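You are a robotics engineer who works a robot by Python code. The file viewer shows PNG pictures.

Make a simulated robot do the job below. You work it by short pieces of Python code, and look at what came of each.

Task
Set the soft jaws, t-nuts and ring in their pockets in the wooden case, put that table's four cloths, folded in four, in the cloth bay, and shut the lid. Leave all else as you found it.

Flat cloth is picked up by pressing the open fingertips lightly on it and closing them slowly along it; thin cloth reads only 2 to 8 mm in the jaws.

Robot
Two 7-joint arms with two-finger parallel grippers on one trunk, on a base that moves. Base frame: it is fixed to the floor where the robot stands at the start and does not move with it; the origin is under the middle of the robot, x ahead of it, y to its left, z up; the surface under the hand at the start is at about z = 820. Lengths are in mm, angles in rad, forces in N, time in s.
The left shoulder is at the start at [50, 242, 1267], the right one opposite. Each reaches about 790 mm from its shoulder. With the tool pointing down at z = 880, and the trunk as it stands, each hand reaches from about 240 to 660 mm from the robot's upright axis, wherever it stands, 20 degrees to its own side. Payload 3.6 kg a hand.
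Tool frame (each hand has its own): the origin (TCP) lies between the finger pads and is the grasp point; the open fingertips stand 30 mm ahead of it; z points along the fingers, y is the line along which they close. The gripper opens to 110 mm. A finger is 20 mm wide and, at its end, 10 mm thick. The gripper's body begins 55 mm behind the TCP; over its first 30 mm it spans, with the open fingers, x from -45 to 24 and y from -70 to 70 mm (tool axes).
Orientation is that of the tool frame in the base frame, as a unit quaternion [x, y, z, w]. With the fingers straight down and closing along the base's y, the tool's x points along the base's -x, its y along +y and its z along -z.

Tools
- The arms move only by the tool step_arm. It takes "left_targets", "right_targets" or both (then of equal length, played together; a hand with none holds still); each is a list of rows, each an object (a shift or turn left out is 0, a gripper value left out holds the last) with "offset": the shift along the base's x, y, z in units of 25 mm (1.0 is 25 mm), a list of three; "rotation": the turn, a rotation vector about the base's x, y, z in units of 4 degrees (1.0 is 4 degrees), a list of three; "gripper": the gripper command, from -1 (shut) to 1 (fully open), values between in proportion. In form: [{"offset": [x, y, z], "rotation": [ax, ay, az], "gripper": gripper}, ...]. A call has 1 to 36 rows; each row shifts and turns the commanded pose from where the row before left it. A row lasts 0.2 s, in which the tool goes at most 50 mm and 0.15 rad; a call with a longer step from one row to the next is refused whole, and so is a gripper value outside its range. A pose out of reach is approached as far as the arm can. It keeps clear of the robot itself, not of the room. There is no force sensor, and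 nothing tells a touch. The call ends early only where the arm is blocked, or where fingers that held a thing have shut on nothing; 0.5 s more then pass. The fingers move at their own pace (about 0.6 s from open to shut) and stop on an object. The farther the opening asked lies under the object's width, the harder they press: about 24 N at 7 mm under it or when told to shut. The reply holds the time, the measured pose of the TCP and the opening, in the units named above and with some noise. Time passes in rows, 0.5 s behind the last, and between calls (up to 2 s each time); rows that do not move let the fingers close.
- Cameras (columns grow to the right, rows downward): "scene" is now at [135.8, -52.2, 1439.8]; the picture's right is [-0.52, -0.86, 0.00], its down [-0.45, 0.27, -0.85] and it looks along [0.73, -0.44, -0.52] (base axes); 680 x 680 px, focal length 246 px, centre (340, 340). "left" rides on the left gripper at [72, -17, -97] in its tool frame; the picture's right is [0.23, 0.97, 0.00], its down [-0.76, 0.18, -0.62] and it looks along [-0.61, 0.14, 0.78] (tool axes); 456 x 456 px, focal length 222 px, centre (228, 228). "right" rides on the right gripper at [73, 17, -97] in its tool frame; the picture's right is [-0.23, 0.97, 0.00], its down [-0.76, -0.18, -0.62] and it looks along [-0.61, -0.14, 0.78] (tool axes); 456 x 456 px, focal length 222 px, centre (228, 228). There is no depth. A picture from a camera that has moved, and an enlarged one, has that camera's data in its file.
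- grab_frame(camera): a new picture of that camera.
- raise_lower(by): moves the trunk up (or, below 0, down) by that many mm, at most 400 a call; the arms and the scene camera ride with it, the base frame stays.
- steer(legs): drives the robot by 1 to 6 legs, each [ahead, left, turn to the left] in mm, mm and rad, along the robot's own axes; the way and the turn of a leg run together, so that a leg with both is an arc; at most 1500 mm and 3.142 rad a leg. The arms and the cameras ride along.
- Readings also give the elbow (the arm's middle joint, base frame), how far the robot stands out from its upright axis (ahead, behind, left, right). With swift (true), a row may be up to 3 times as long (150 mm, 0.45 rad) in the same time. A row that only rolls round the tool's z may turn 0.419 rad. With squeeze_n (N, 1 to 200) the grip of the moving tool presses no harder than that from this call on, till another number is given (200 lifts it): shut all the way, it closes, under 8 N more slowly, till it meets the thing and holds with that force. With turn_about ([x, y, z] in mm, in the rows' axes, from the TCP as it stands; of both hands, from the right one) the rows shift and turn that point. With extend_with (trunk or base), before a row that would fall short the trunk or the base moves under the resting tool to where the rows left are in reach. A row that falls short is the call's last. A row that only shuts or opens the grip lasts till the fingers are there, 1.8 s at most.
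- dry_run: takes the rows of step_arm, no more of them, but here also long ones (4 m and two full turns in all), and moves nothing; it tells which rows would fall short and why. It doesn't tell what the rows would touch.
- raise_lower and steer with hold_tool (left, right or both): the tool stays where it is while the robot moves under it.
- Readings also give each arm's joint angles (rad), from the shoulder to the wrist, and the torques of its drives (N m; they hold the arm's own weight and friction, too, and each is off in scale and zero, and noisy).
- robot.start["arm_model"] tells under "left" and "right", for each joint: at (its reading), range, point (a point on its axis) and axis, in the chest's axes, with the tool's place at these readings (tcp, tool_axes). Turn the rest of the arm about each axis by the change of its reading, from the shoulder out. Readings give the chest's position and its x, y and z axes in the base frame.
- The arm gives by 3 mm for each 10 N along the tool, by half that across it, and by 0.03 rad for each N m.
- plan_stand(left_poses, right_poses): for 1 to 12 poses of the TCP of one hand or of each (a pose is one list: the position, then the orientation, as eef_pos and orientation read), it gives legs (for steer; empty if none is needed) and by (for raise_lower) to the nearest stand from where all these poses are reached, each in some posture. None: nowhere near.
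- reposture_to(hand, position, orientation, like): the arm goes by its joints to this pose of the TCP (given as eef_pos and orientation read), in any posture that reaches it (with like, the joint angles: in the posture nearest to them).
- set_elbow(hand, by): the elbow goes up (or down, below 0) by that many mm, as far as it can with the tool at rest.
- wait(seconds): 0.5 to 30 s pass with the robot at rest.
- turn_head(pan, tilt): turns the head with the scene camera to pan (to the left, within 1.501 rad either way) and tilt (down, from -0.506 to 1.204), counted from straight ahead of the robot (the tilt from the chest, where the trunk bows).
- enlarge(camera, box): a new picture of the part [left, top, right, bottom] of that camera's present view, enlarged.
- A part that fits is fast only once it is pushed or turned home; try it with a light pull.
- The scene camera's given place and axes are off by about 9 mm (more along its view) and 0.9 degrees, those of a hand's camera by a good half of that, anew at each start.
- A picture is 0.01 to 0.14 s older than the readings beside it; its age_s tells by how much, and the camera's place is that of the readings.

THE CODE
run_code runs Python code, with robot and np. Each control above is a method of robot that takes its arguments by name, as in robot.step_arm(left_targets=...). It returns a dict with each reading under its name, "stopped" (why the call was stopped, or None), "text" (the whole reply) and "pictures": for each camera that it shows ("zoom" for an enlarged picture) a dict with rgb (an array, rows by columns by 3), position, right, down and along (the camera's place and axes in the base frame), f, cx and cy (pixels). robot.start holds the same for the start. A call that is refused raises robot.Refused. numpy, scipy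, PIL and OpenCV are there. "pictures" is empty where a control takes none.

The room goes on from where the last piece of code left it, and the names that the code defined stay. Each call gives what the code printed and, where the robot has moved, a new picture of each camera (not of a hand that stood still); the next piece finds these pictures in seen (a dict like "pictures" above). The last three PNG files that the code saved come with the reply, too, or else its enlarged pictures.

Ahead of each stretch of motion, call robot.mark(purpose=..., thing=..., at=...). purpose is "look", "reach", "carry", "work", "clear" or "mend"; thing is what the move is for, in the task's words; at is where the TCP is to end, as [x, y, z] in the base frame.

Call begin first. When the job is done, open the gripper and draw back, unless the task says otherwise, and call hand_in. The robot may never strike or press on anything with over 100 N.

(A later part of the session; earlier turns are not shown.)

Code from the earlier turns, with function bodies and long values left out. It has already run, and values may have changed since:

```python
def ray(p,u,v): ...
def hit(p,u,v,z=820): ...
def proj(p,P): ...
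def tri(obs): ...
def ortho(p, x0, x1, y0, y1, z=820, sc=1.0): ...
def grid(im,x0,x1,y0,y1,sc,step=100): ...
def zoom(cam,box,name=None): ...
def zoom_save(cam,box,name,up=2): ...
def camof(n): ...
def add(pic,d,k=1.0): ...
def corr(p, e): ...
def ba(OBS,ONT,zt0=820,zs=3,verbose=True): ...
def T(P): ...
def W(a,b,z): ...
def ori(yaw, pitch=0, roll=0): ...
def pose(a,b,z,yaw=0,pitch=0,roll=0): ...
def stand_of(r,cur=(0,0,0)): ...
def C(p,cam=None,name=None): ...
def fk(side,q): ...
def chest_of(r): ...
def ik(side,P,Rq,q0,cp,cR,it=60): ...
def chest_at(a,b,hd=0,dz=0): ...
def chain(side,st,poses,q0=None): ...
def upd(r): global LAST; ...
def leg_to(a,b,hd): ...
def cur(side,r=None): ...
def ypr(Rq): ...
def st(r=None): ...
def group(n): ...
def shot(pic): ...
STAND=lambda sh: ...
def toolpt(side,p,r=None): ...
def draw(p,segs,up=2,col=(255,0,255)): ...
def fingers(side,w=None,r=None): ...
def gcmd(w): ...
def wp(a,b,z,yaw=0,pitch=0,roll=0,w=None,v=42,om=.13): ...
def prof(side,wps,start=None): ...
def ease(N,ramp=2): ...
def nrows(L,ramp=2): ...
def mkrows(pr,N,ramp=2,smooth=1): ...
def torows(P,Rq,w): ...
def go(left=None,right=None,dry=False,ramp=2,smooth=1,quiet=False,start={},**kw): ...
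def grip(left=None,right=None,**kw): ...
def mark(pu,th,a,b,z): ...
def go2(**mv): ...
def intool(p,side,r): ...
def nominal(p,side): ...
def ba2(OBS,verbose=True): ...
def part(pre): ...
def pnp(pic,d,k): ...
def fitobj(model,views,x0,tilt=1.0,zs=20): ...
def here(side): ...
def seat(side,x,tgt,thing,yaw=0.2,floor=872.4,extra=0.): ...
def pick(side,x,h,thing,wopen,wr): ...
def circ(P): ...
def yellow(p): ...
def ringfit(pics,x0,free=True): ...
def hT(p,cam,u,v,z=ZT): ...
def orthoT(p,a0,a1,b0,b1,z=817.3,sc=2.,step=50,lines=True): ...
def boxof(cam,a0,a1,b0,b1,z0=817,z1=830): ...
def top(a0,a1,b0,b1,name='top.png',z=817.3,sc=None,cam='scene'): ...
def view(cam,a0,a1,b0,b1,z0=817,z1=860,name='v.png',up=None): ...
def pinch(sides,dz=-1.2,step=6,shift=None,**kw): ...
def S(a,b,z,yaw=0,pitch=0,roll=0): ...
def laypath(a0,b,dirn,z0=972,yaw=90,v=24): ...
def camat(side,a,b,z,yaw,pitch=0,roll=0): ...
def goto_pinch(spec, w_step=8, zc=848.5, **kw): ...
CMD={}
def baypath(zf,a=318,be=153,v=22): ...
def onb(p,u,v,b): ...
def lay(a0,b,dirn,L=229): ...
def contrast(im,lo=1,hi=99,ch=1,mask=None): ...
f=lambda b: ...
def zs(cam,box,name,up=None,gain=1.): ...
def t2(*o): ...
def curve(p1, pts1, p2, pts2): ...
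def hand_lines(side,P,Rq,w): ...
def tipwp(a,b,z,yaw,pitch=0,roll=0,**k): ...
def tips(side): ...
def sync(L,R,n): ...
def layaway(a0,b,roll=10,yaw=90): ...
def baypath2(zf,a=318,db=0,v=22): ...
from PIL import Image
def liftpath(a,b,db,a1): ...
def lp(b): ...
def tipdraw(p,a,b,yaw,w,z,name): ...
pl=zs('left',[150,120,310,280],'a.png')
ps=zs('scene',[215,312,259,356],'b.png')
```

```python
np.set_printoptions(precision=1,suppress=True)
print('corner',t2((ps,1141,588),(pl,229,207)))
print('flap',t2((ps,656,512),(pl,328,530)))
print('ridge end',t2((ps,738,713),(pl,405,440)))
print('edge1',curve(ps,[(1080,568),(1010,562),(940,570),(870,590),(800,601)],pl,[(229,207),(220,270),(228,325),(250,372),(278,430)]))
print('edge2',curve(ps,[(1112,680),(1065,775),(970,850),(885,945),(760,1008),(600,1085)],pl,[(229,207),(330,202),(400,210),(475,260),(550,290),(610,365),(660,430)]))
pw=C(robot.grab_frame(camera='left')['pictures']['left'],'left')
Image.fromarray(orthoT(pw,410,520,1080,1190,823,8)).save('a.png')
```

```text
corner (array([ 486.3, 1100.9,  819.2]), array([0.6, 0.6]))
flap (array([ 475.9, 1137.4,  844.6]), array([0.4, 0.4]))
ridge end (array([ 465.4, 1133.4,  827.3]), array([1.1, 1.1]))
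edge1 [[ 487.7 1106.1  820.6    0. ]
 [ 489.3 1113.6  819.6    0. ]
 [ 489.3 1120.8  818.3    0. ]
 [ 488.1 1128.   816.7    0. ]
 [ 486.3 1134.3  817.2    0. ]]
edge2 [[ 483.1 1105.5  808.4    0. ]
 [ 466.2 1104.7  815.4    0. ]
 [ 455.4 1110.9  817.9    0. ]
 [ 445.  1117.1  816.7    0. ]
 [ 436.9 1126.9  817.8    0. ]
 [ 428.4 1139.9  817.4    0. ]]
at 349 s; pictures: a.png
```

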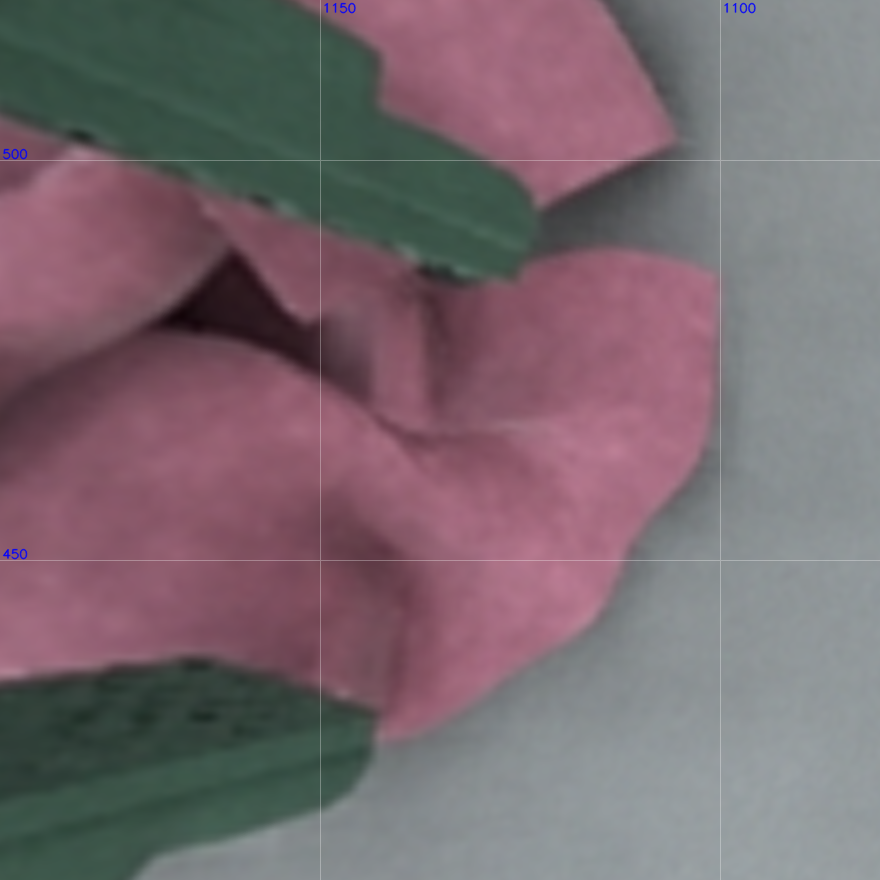

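```python
mark('mend','pink cloth',463,1116,848.5)
r=goto_pinch(dict(left=(463.3,1116,76)),w_step=6,zc=848.5)
pl=zs('left',[150,120,310,280],'a.png')
ps=zs('scene',[215,312,259,356],'b.png')
```

```text
t 357.9 stopped None | base [-122.   837.2] -0.1 chest z 1266.3
  left [ 463.8 1116.1  851.8] ypr [76.   0.  -0.3] w 3.8 q [1.36, 0.42, -1.84, 0.76, -1.84, 1.29, -1.81] elb [ 210.9 1181.1 1170. ] tq [17.9, 0.8, 3.0, 0.5, 0.1, -0.2, -0.2]
  right [ 290.3  745.4 1005.6] ypr [85.3 47.9 -0.2] w 24.0 q [0.95, 0.88, -1.14, 2.0, 1.84, -1.04, -0.34] elb [ 103.1  374.4 1130.9] tq [11.2, 2.5, 7.2, 2.5, 0.3, 0.6, 0.0]
at 358 s; pictures: scene, left, a.png, b.png
```

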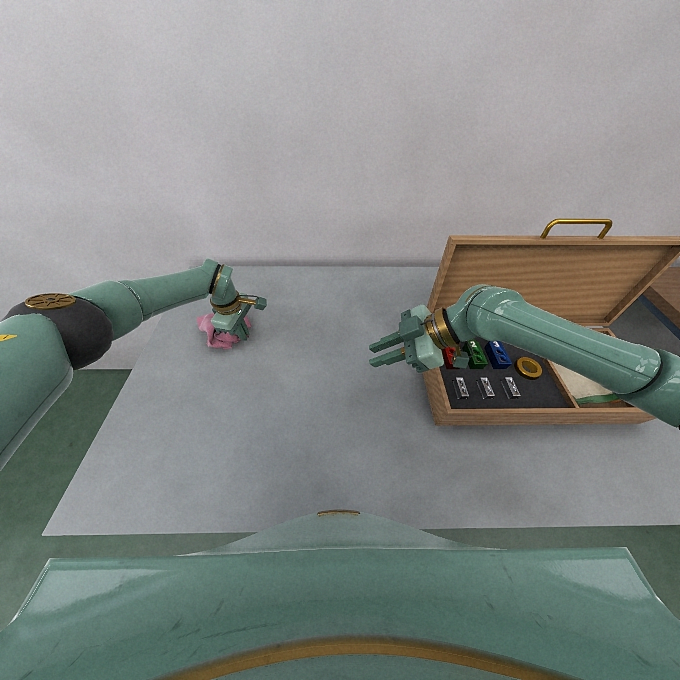

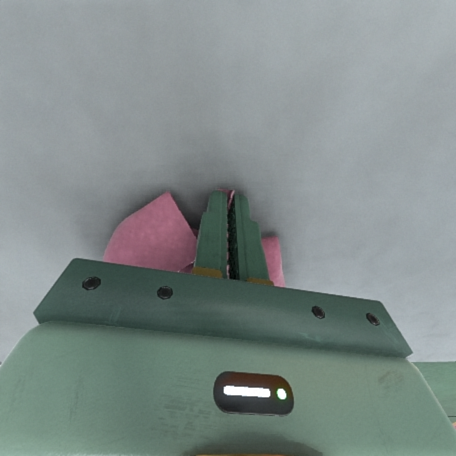

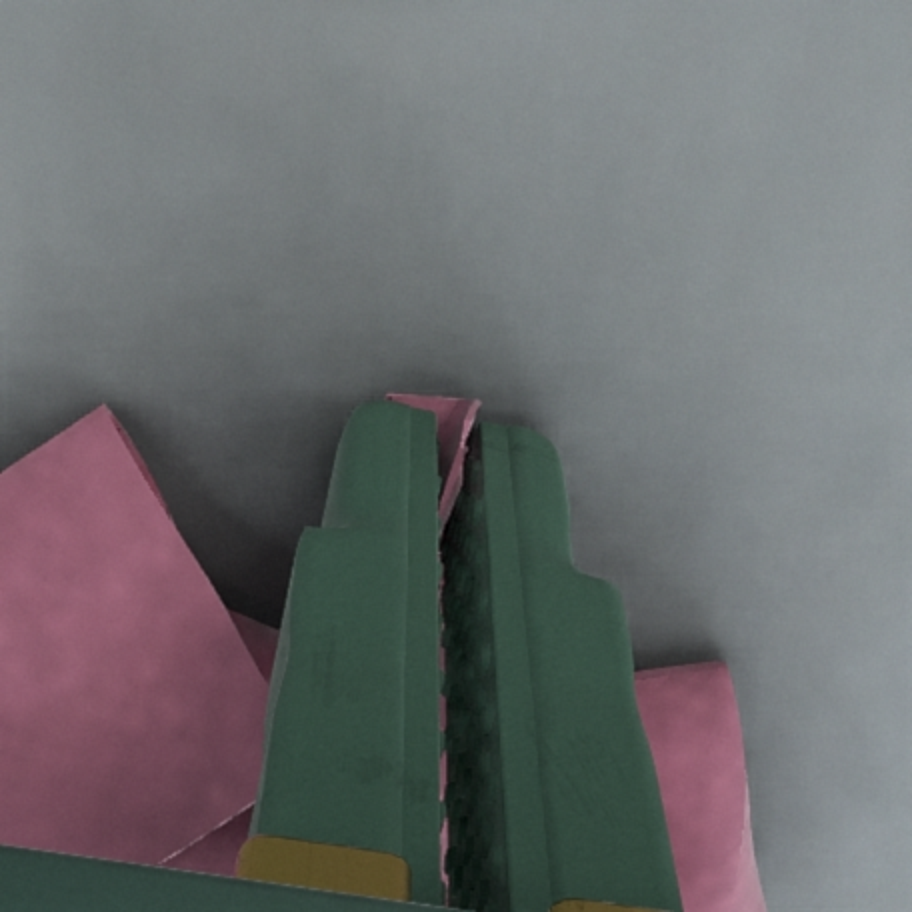

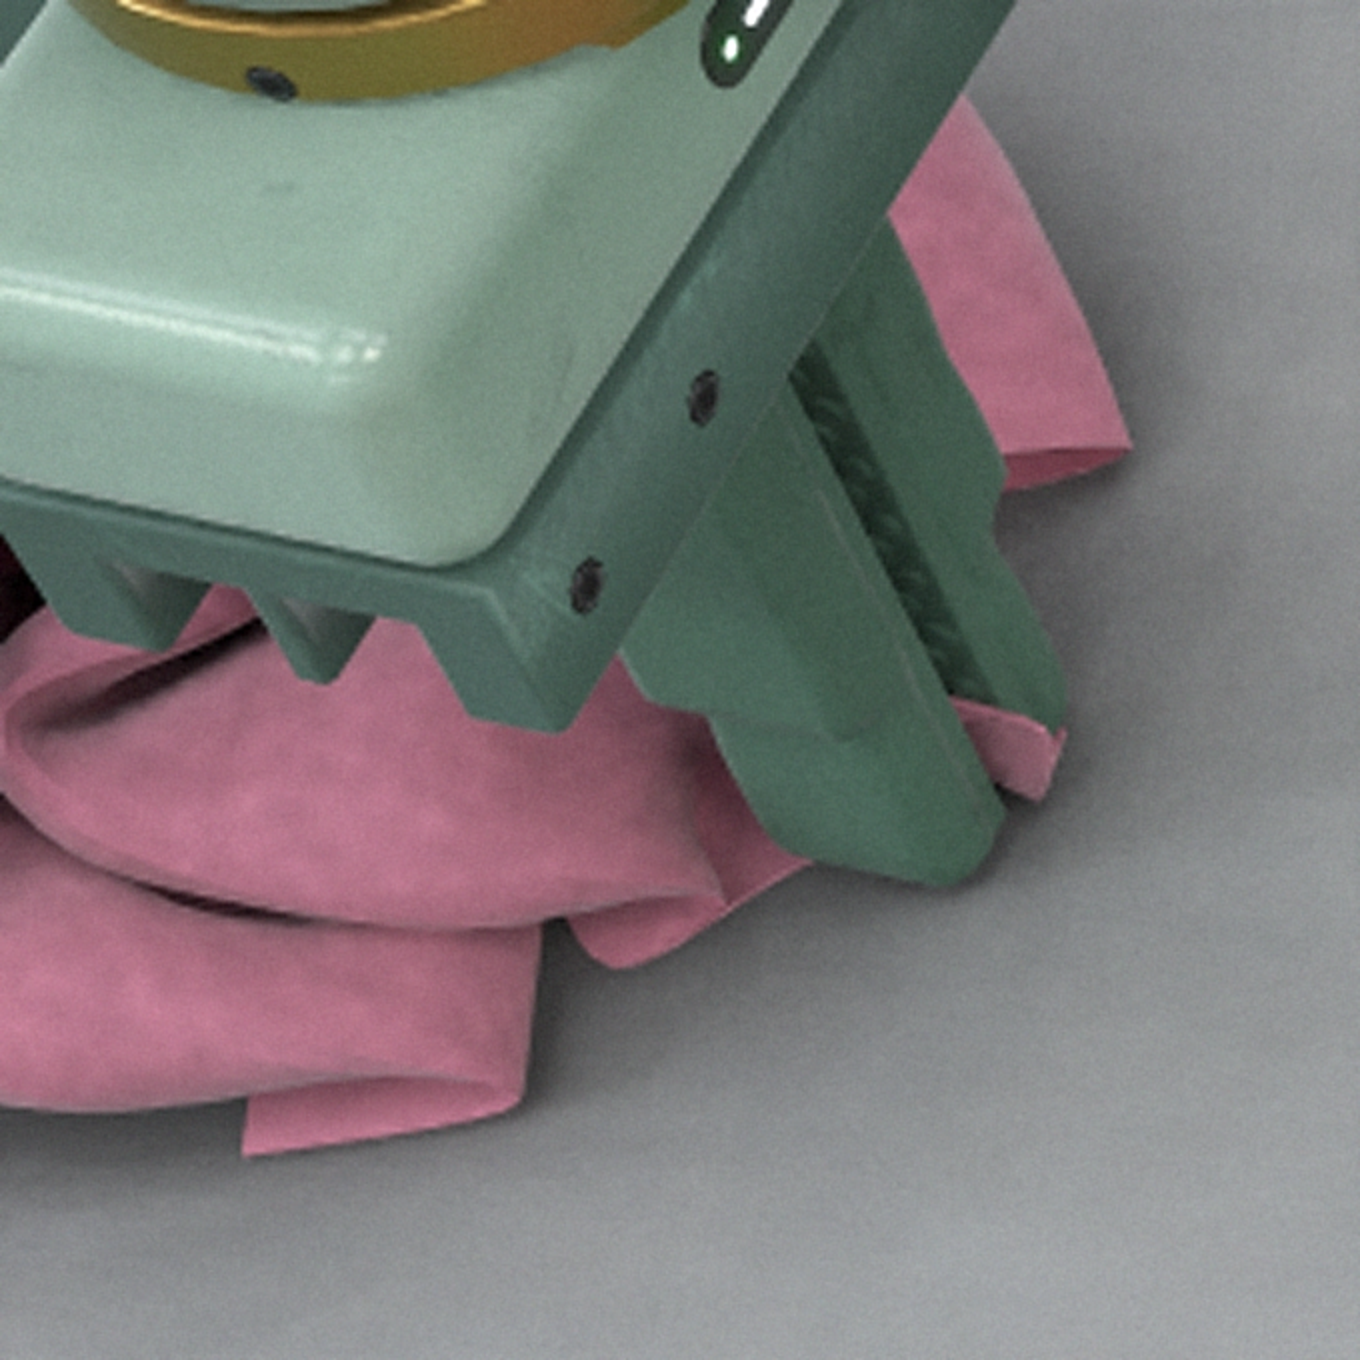

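```python
mark('work','pink cloth',330,1030,1230)
r=go2(left=[wp(463.3,1116,880,76,v=14),wp(459,1122,960,80,v=24),wp(440,1118,1060,98,v=30),wp(390,1080,1165,135,v=32),wp(330,1030,1230,175,v=28)],start=CMD)
ps=view('scene',250,410,940,1120,840,1220,'a.png',up=2)
```

```text
21 rows
t 362.6 stopped None | base [-122.   837.2] -0.1 chest z 1266.2
  left [ 329.9 1030.6 1230.4] ypr [175.2   0.1  -0.2] w 2.5 q [2.09, 0.71, -1.66, 1.74, -1.94, 2.12, 0.23] elb [ 162.6 1261.5 1371.1] tq [18.5, -1.6, 8.1, -2.0, 0.1, -0.0, -0.2]
  right [ 290.8  745.7 1005.1] ypr [85.2 47.8 -0.2] w 24.0 q [0.95, 0.88, -1.14, 2.0, 1.84, -1.04, -0.34] elb [ 103.1  374.4 1130.9] tq [11.2, 2.5, 7.2, 2.6, 0.3, 0.6, 0.1]
at 364 s; pictures: scene, left, a.png
```

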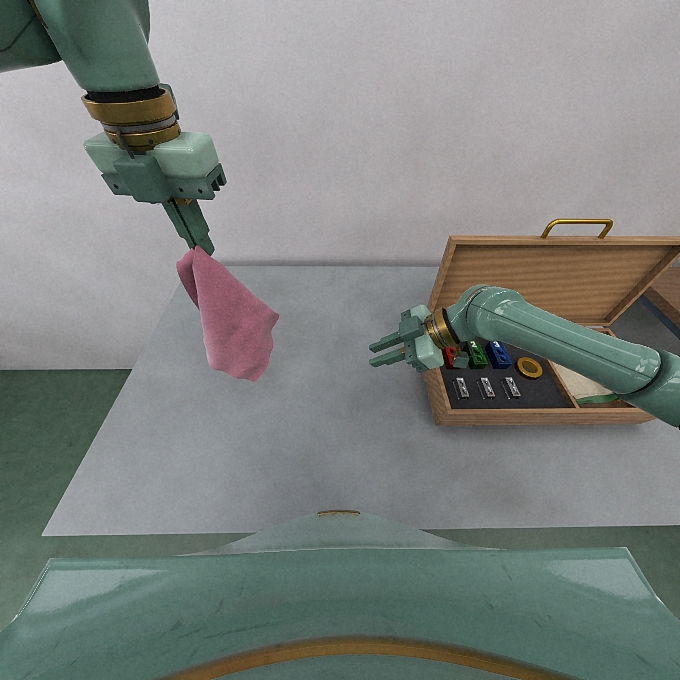

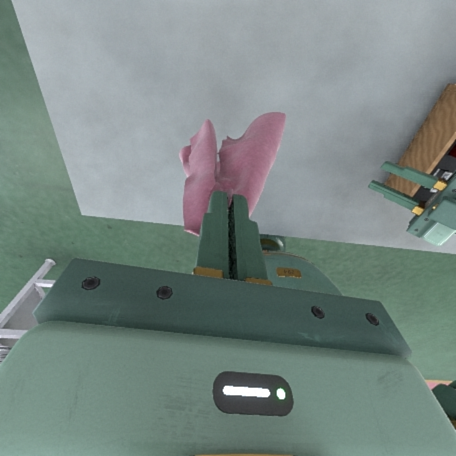

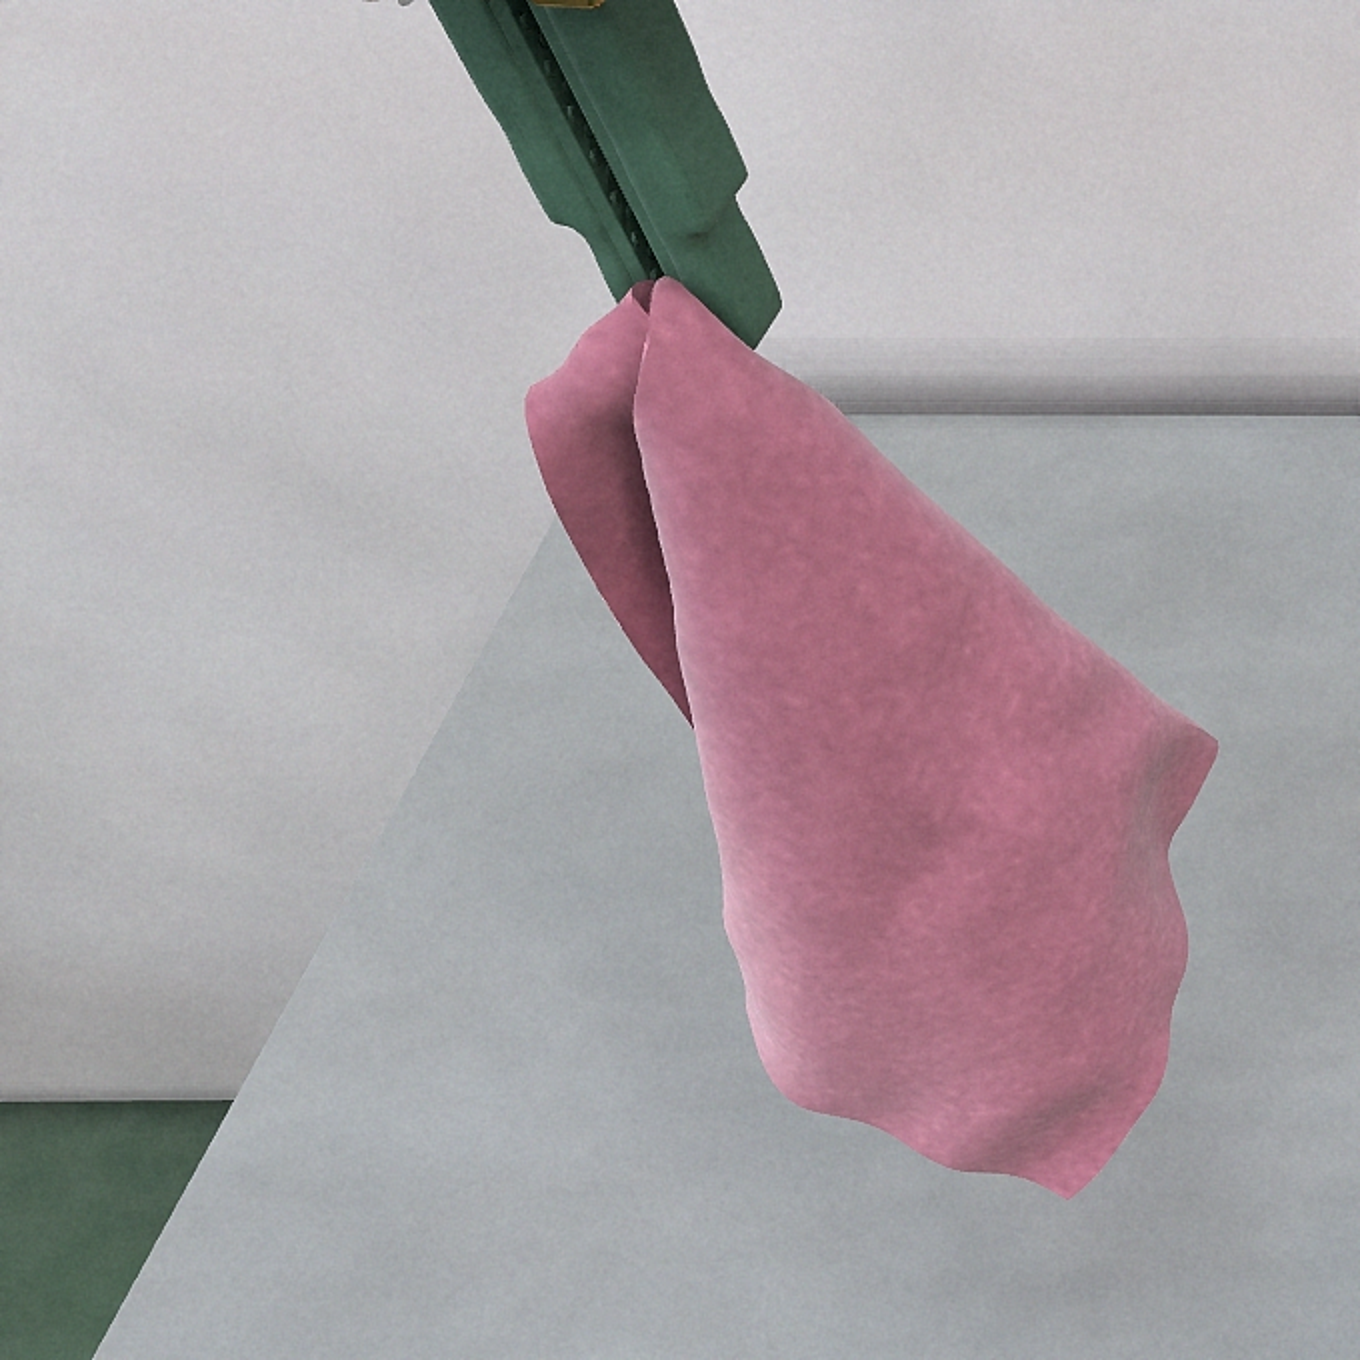

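```python
pl=zs('left',[160,95,300,235],'a.png',gain=1.2)
pr=C(robot.grab_frame(camera='right')['pictures']['right'],'right')
Image.fromarray(pr['rgb']).resize((912,912),Image.BICUBIC).save('b.png')
```

```text
at 365 s; pictures: a.png, b.png
```

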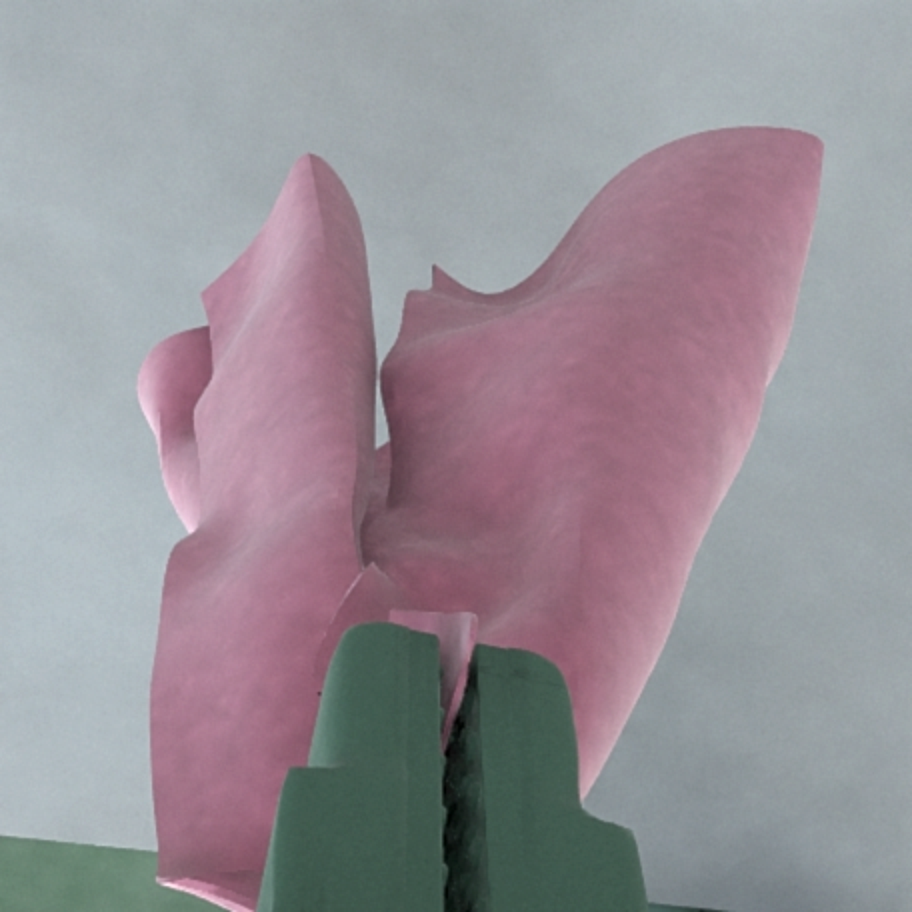

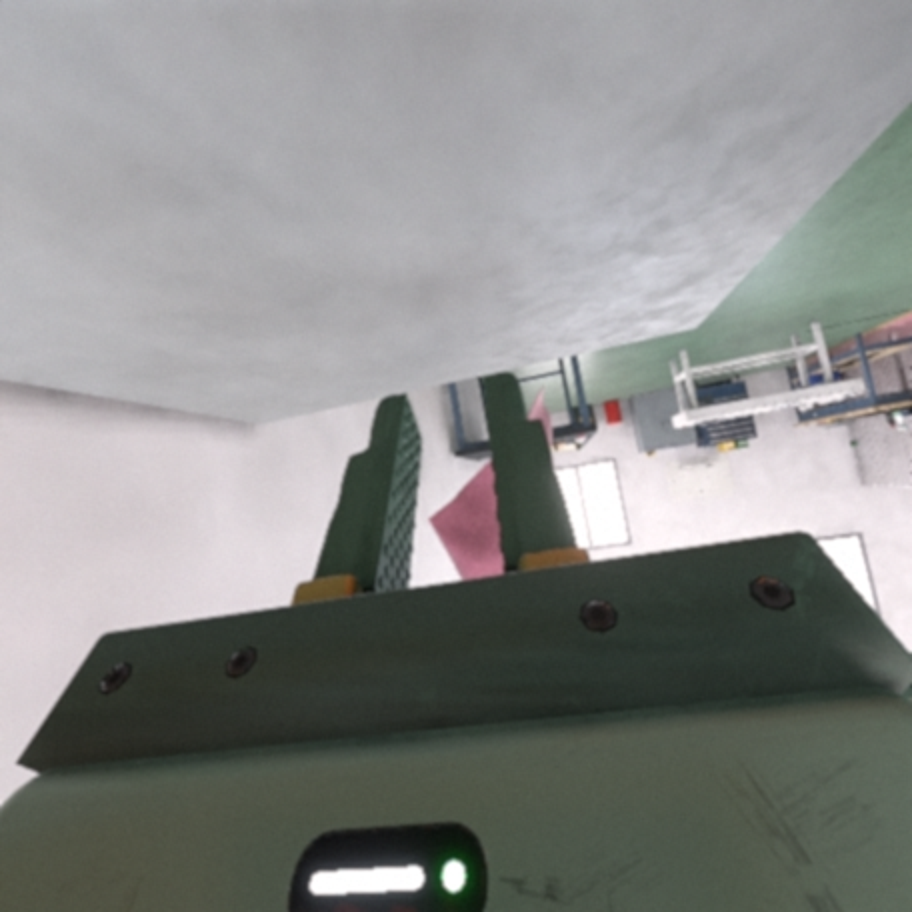

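```python
ps=view('scene',250,410,940,1120,840,1220,'c.png',up=2)
print('B',t2((ps,1219,743),(pl,823,143),(pr,430,518)))
print('B s+l',t2((ps,1219,743),(pl,823,143)),'s+r',t2((ps,1219,743),(pr,430,518)))
print('D',t2((ps,1071,1198),(pl,433,265),(pr,543,390)))
print('edge up',curve(ps,[(1190,725),(1150,698),(1100,655),(1000,570),(900,470)],pr,[(430,518),(447,550),(463,580),(480,612)]))
print('edge down',curve(ps,[(1200,785),(1180,825),(1168,855),(1178,900),(1188,950)],pl,[(823,143),(800,130),(750,127),(690,137),(640,165),(590,215),(540,270),(495,293)]))
print('edge down r',curve(ps,[(1200,785),(1180,825),(1168,855)],pr,[(430,518),(460,492),(492,460),(510,440)]))
pr2=zs('right',[195,215,275,295],'b.png',gain=1.2)
```

```text
B (array([ 362.9,  958.9, 1028.6]), array([0.5, 2.4, 2.4]))
B s+l (array([ 361. ,  959.2, 1030.7]), array([0.5, 0.5])) s+r (array([ 365. ,  959.6, 1027.6]), array([0.7, 0.7]))
D (array([ 274.8, 1022.7,  921.3]), array([14.2, 22.6, 17.5]))
edge up [[ 366.4  967.8 1033.3    0. ]
 [ 363.8  976.5 1048.2    0. ]
 [ 357.4  984.4 1072.9    0. ]
 [ 347.6  999.  1113.9    0.3]
 [ 359.8 1025.9 1127.     8.2]]
edge down [[ 358.9  967.5 1013.5    0. ]
 [ 353.7  975.9  999.7    0. ]
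 [ 348.7  980.9  990.6    0. ]
 [ 343.4  980.5  973.     0. ]
 [ 337.2  980.4  952.8    0. ]]
edge down r [[ 353.5  965.6 1020.     0.1]
 [ 343.1  971.7 1013.     0.1]
 [ 335.7  975.5 1007.4    0.1]]
at 365 s; pictures: c.png, b.png
```

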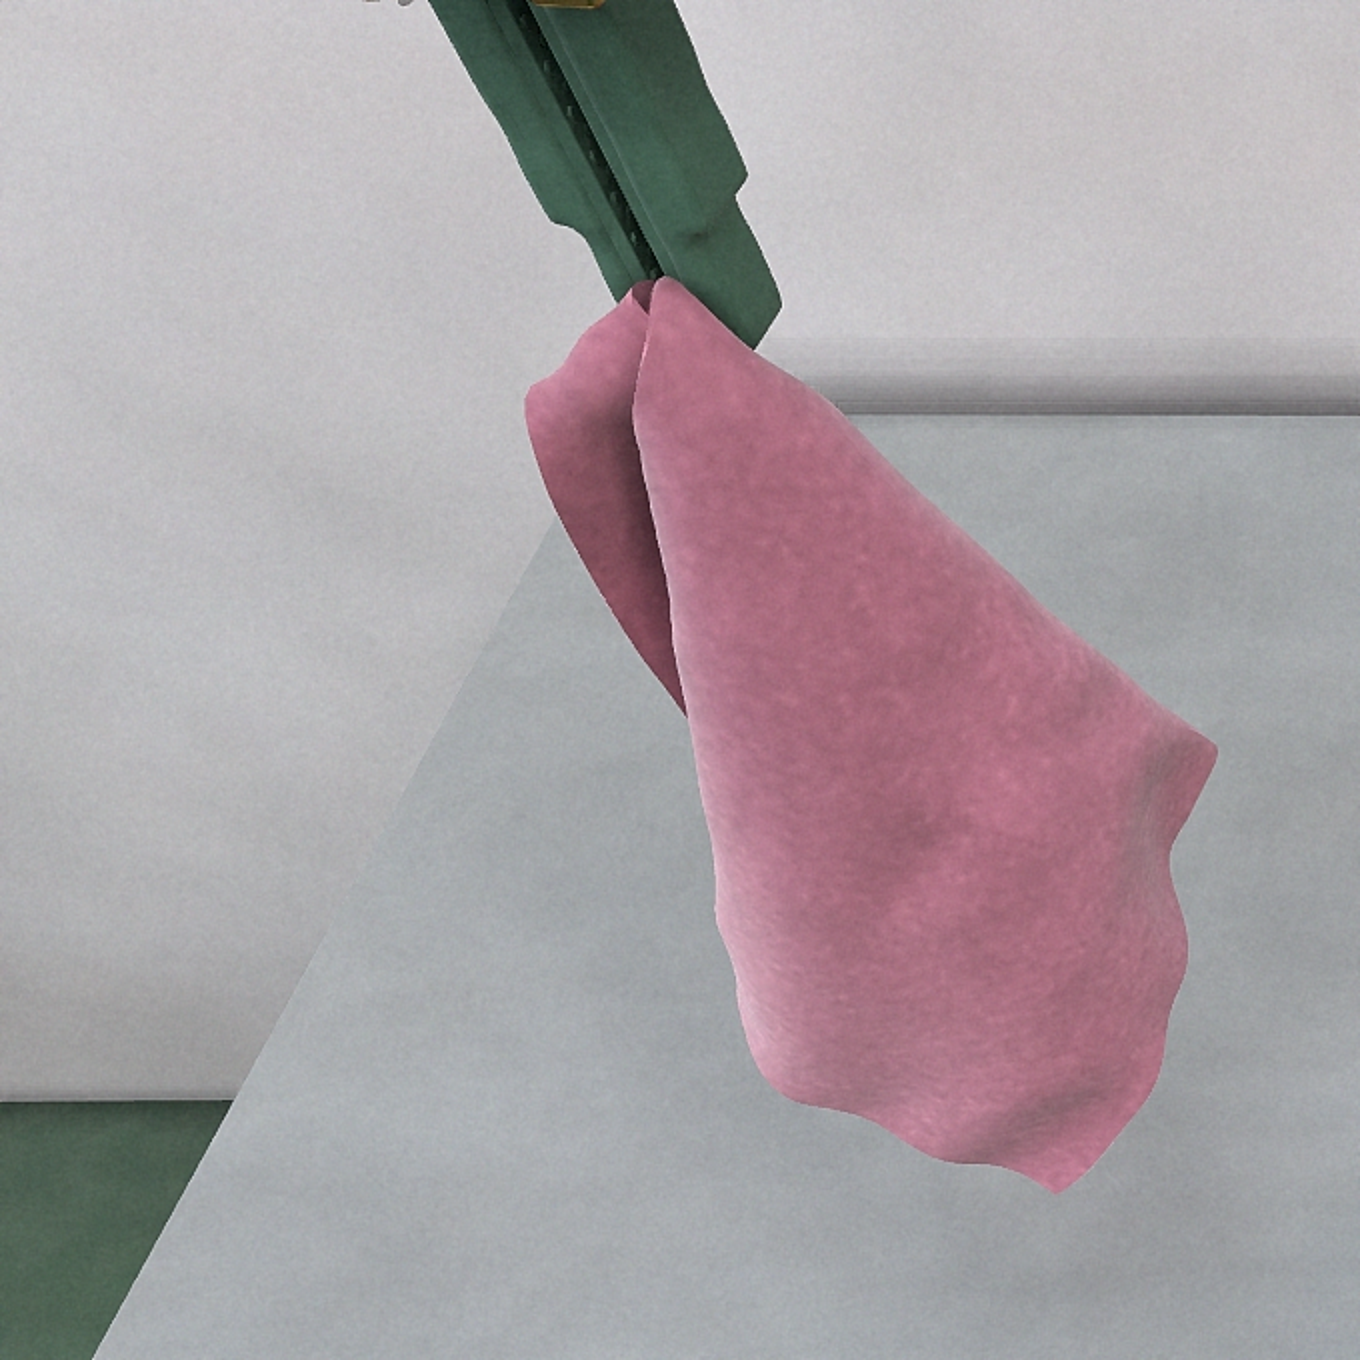

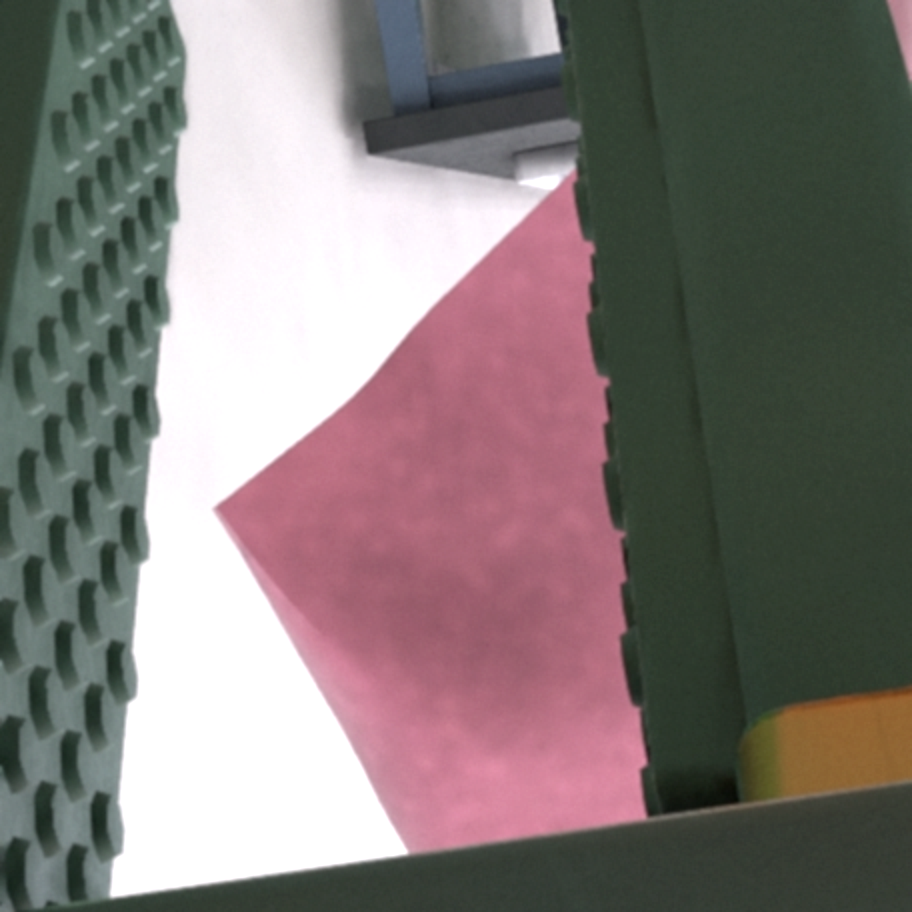

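```python
ps=view('scene',250,410,940,1120,840,1220,'c.png',up=2)
pl=zs('left',[160,95,300,235],'a.png',gain=1.2)
pr3=zs('right',[245,180,305,240],'b.png',gain=1.2)
print('D s+r',t2((ps,1057,1192),(pr,543,390)),'D s+l',t2((ps,1057,1192),(pl,433,265)))
print('leftfold s+l',t2((ps,526,398),(pl,158,880)))
```

```text
D s+r (array([ 260.5, 1015. ,  934.8]), array([3.8, 3.8])) D s+l (array([ 284.6, 1029. ,  880.9]), array([4.6, 4.6]))
leftfold s+l (array([ 303. , 1059.3, 1201.3]), array([0.4, 0.4]))
at 365 s; pictures: c.png, a.png, b.png
```

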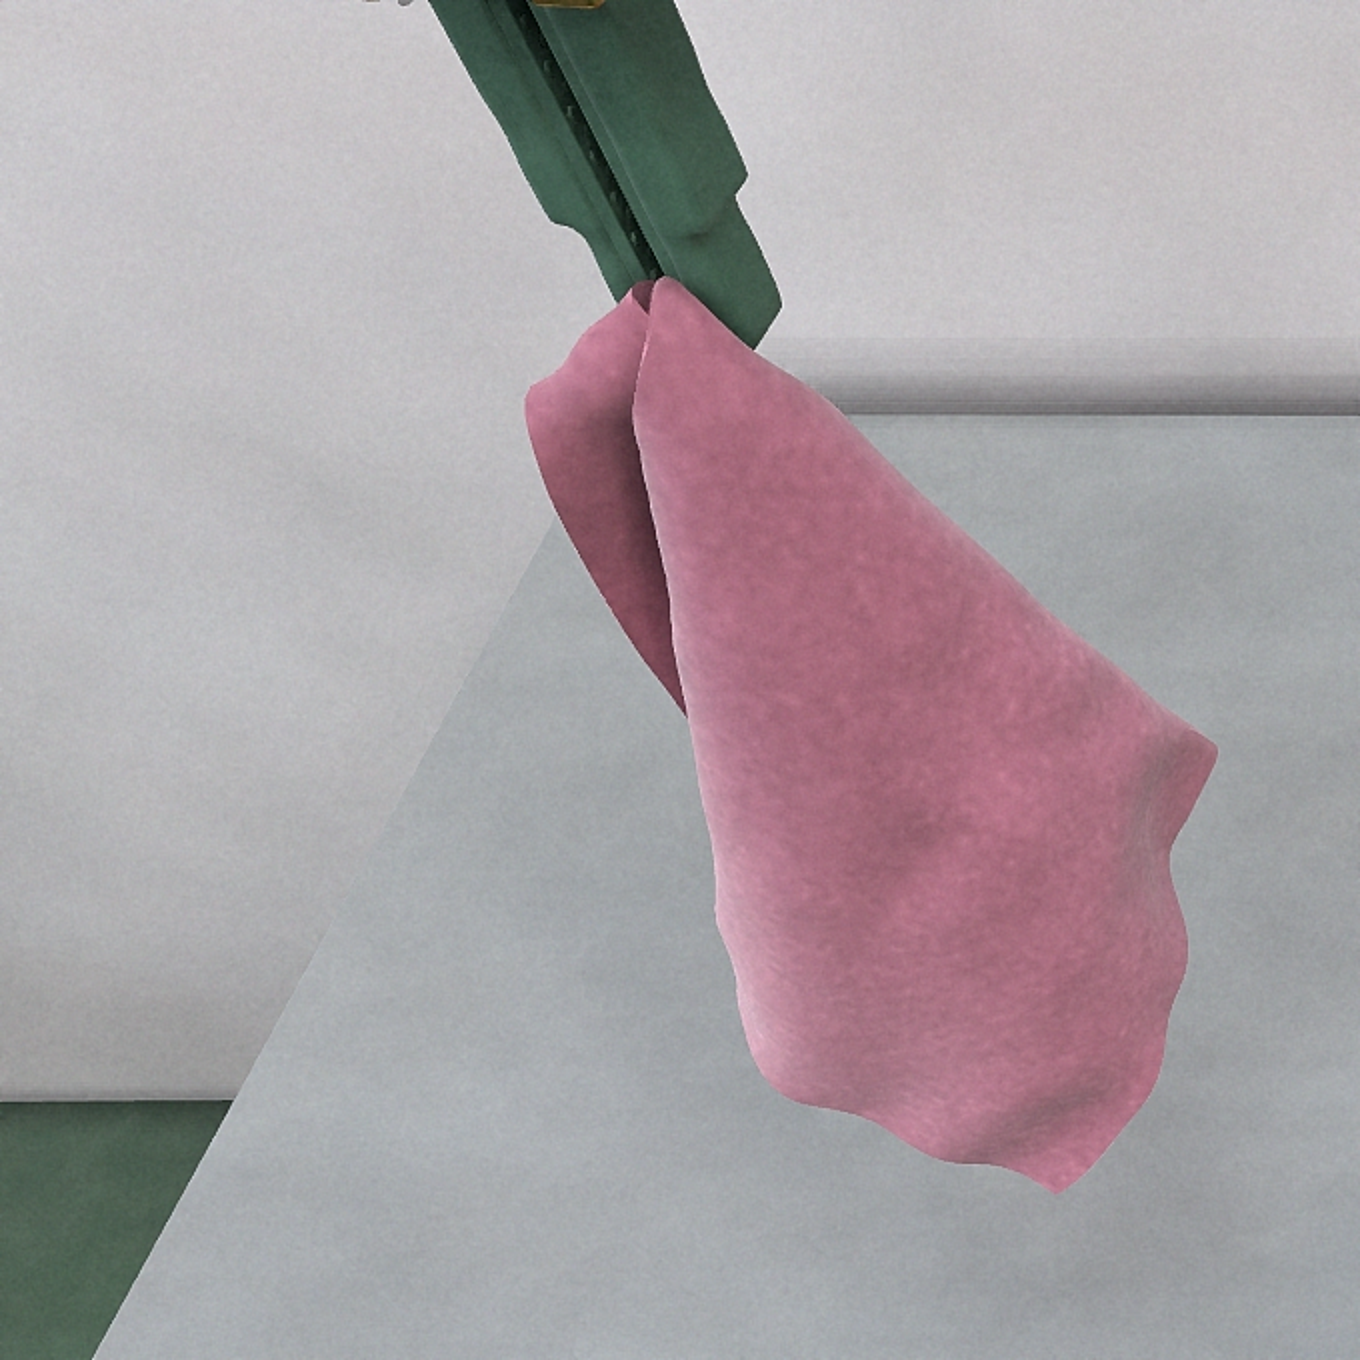

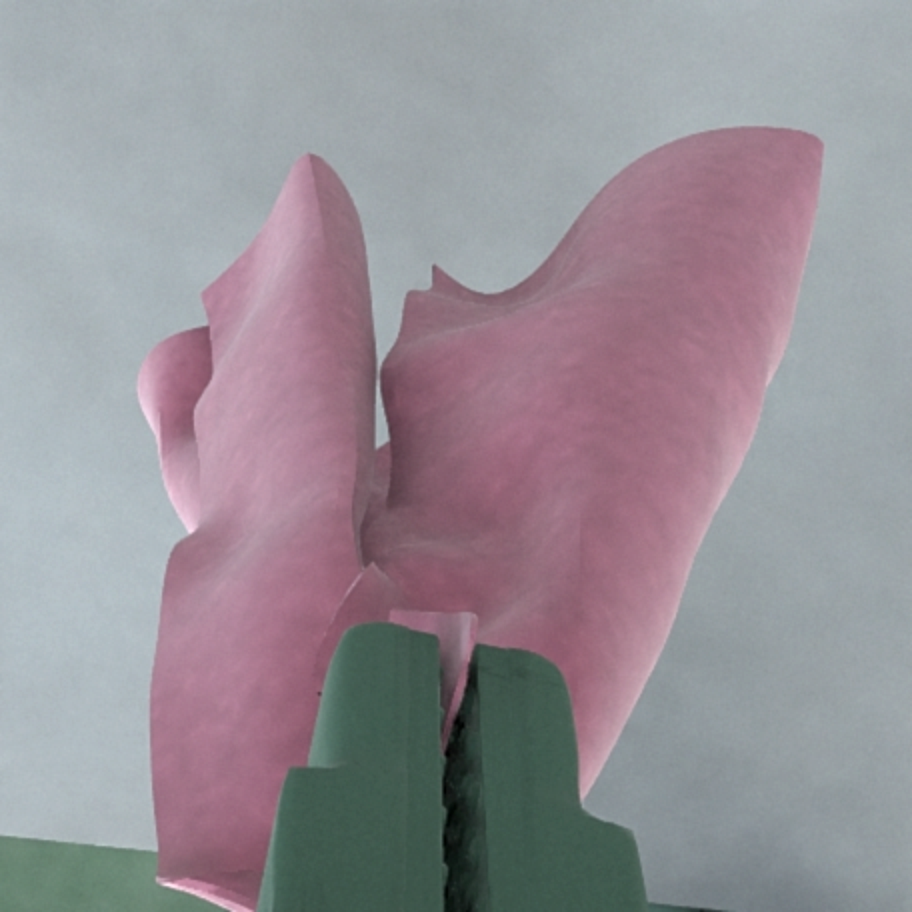

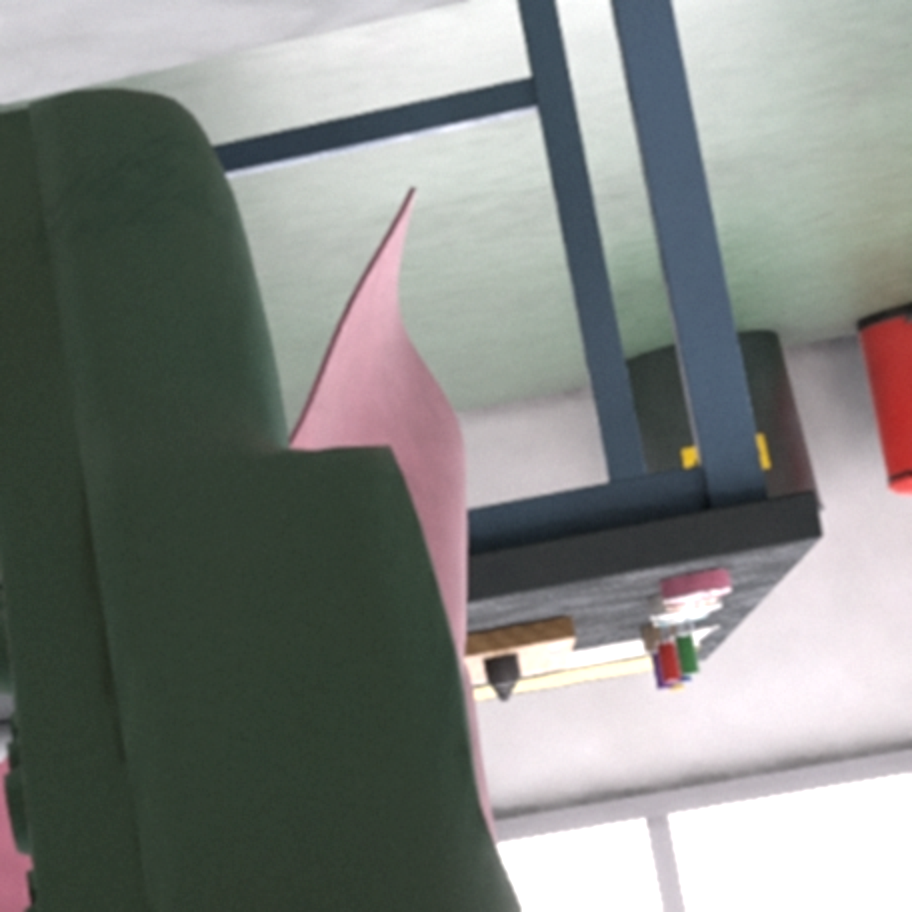

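```python
for px in [(433,265),(410,290),(385,370),(388,505),(362,560),(375,565),(305,155),(202,293),(197,410),(170,550),(140,385),(690,137),(540,270)]:
    print(px,[tuple(np.round(T(hit(pl,px[0]/2,px[1]/2,z))[:2]-[330,1030]).astype(int).tolist()) for z in (1180,1120,1060,1020,980,940)])
print(t2((ps,1057,1192),(pr3,413,186)))
zs('left',[195,165,255,225],'a.png',gain=1.3)
zs('scene',[165,228,235,298],'b.png',gain=1.2);
```

```text
(433, 265) [(40, 6), (23, 4), (6, 1), (-5, 0), (-16, -1), (-27, -3)]
(410, 290) [(37, 8), (19, 6), (2, 5), (-10, 4), (-22, 3), (-34, 2)]
(385, 370) [(29, 9), (7, 9), (-14, 8), (-28, 7), (-42, 7), (-56, 6)]
(388, 505) [(14, 7), (-13, 6), (-40, 4), (-58, 3), (-76, 2), (-94, 1)]
(362, 560) [(6, 9), (-23, 9), (-53, 8), (-73, 8), (-93, 7), (-113, 7)]
(375, 565) [(6, 8), (-24, 7), (-54, 5), (-74, 4), (-94, 3), (-114, 3)]
(305, 155) [(48, 19), (35, 23), (22, 26), (13, 28), (4, 30), (-5, 32)]
(202, 293) [(34, 29), (15, 36), (-4, 43), (-17, 47), (-30, 52), (-42, 56)]
(197, 410) [(21, 29), (-2, 36), (-26, 43), (-42, 47), (-58, 52), (-74, 57)]
(170, 550) [(5, 31), (-26, 39), (-56, 47), (-77, 52), (-97, 58), (-117, 63)]
(140, 385) [(23, 35), (0, 44), (-23, 54), (-38, 60), (-54, 66), (-69, 72)]
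(690, 137) [(55, -17), (44, -28), (34, -40), (26, -47), (19, -54), (12, -62)]
(540, 270) [(41, -5), (25, -12), (8, -18), (-3, -22), (-13, -26), (-24, -31)]
(array([ 260.2, 1015.9,  931.1]), array([1.9, 1.9]))
at 365 s; pictures: a.png, b.png
```

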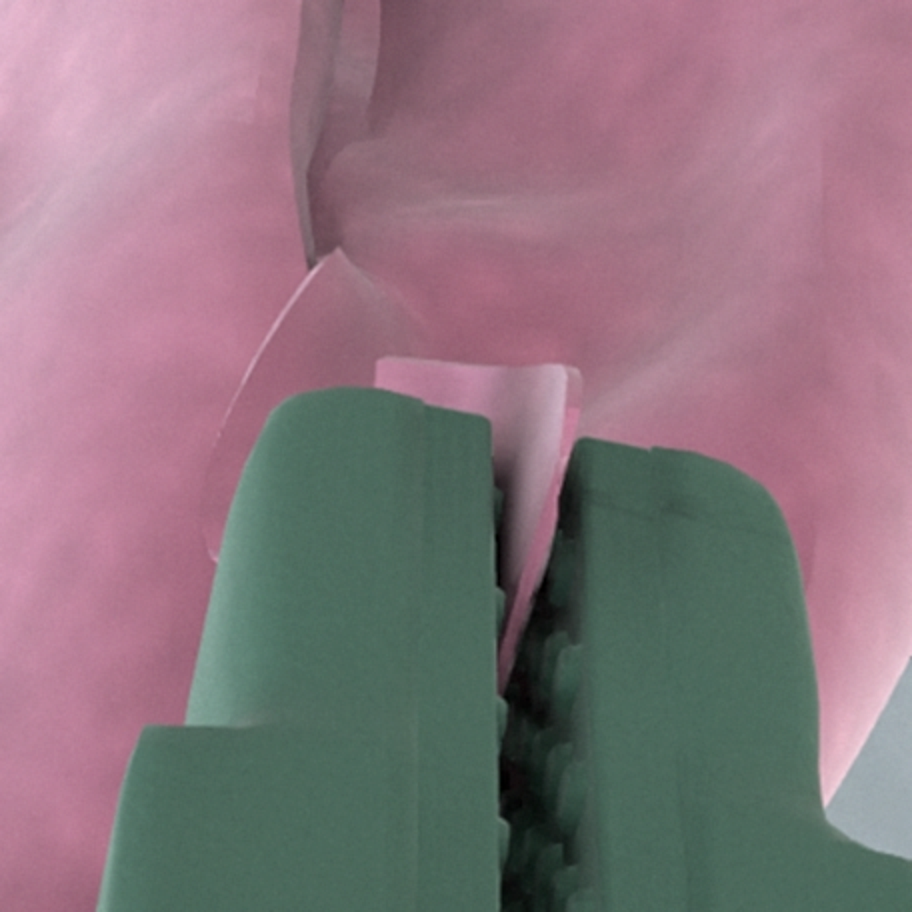

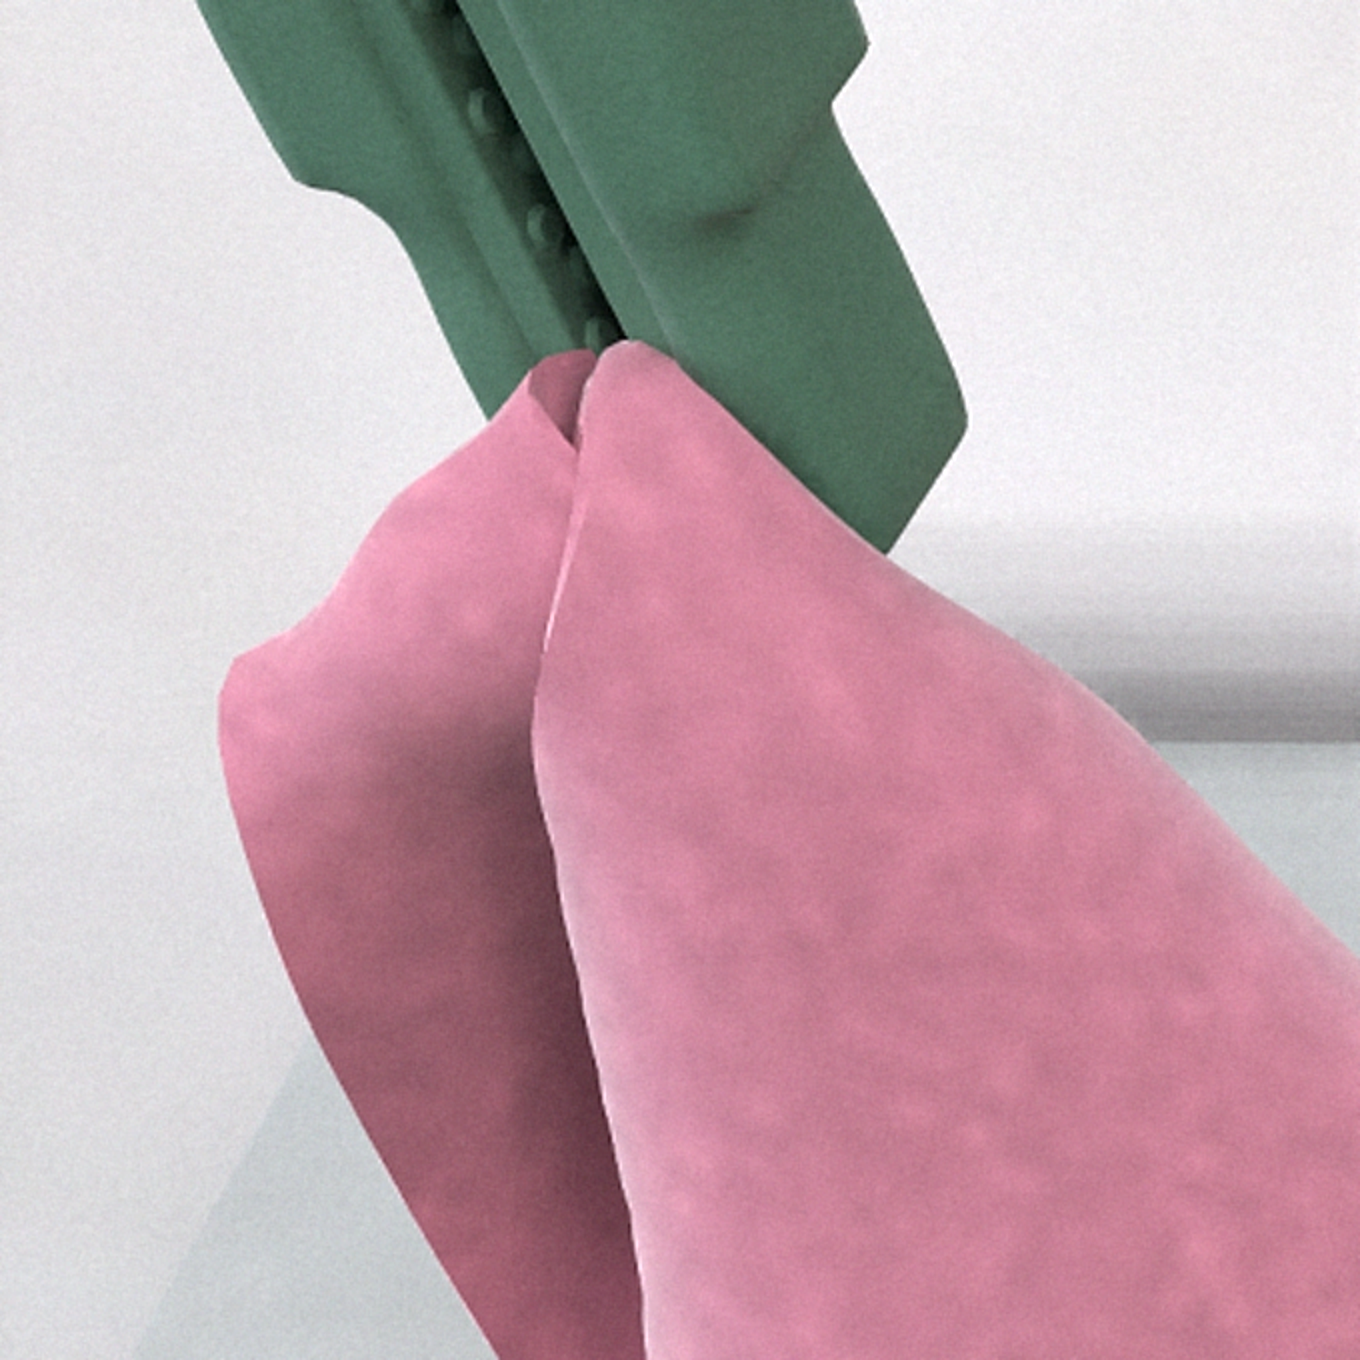

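```python
mark('work','pink cloth',330,1030,1245)
r=go2(left=[tipwp(330,1020,1210,130,-22,om=.1),tipwp(330,1010,1220,88,-48,om=.1)])
```

```text
19 rows
t 368.9 stopped None | base [-122.   837.2] -0.1 chest z 1266.3
  left [ 331.4 1032.2 1240. ] ypr [ 87.4 -48.2  -0.6] w 2.5 q [1.69, 1.04, -1.29, 1.76, -1.32, 1.56, -1.32] elb [ 112.  1335.6 1279.1] tq [16.1, 0.4, 8.8, 0.4, 0.7, -0.2, -0.2]
  right [ 290.9  745.8 1005. ] ypr [85.2 47.8 -0.2] w 24.0 q [0.95, 0.88, -1.14, 2.0, 1.84, -1.04, -0.34] elb [ 103.1  374.4 1130.9] tq [11.2, 2.2, 7.2, 2.4, 0.3, 0.6, -0.0]
at 369 s; pictures: scene, left
```

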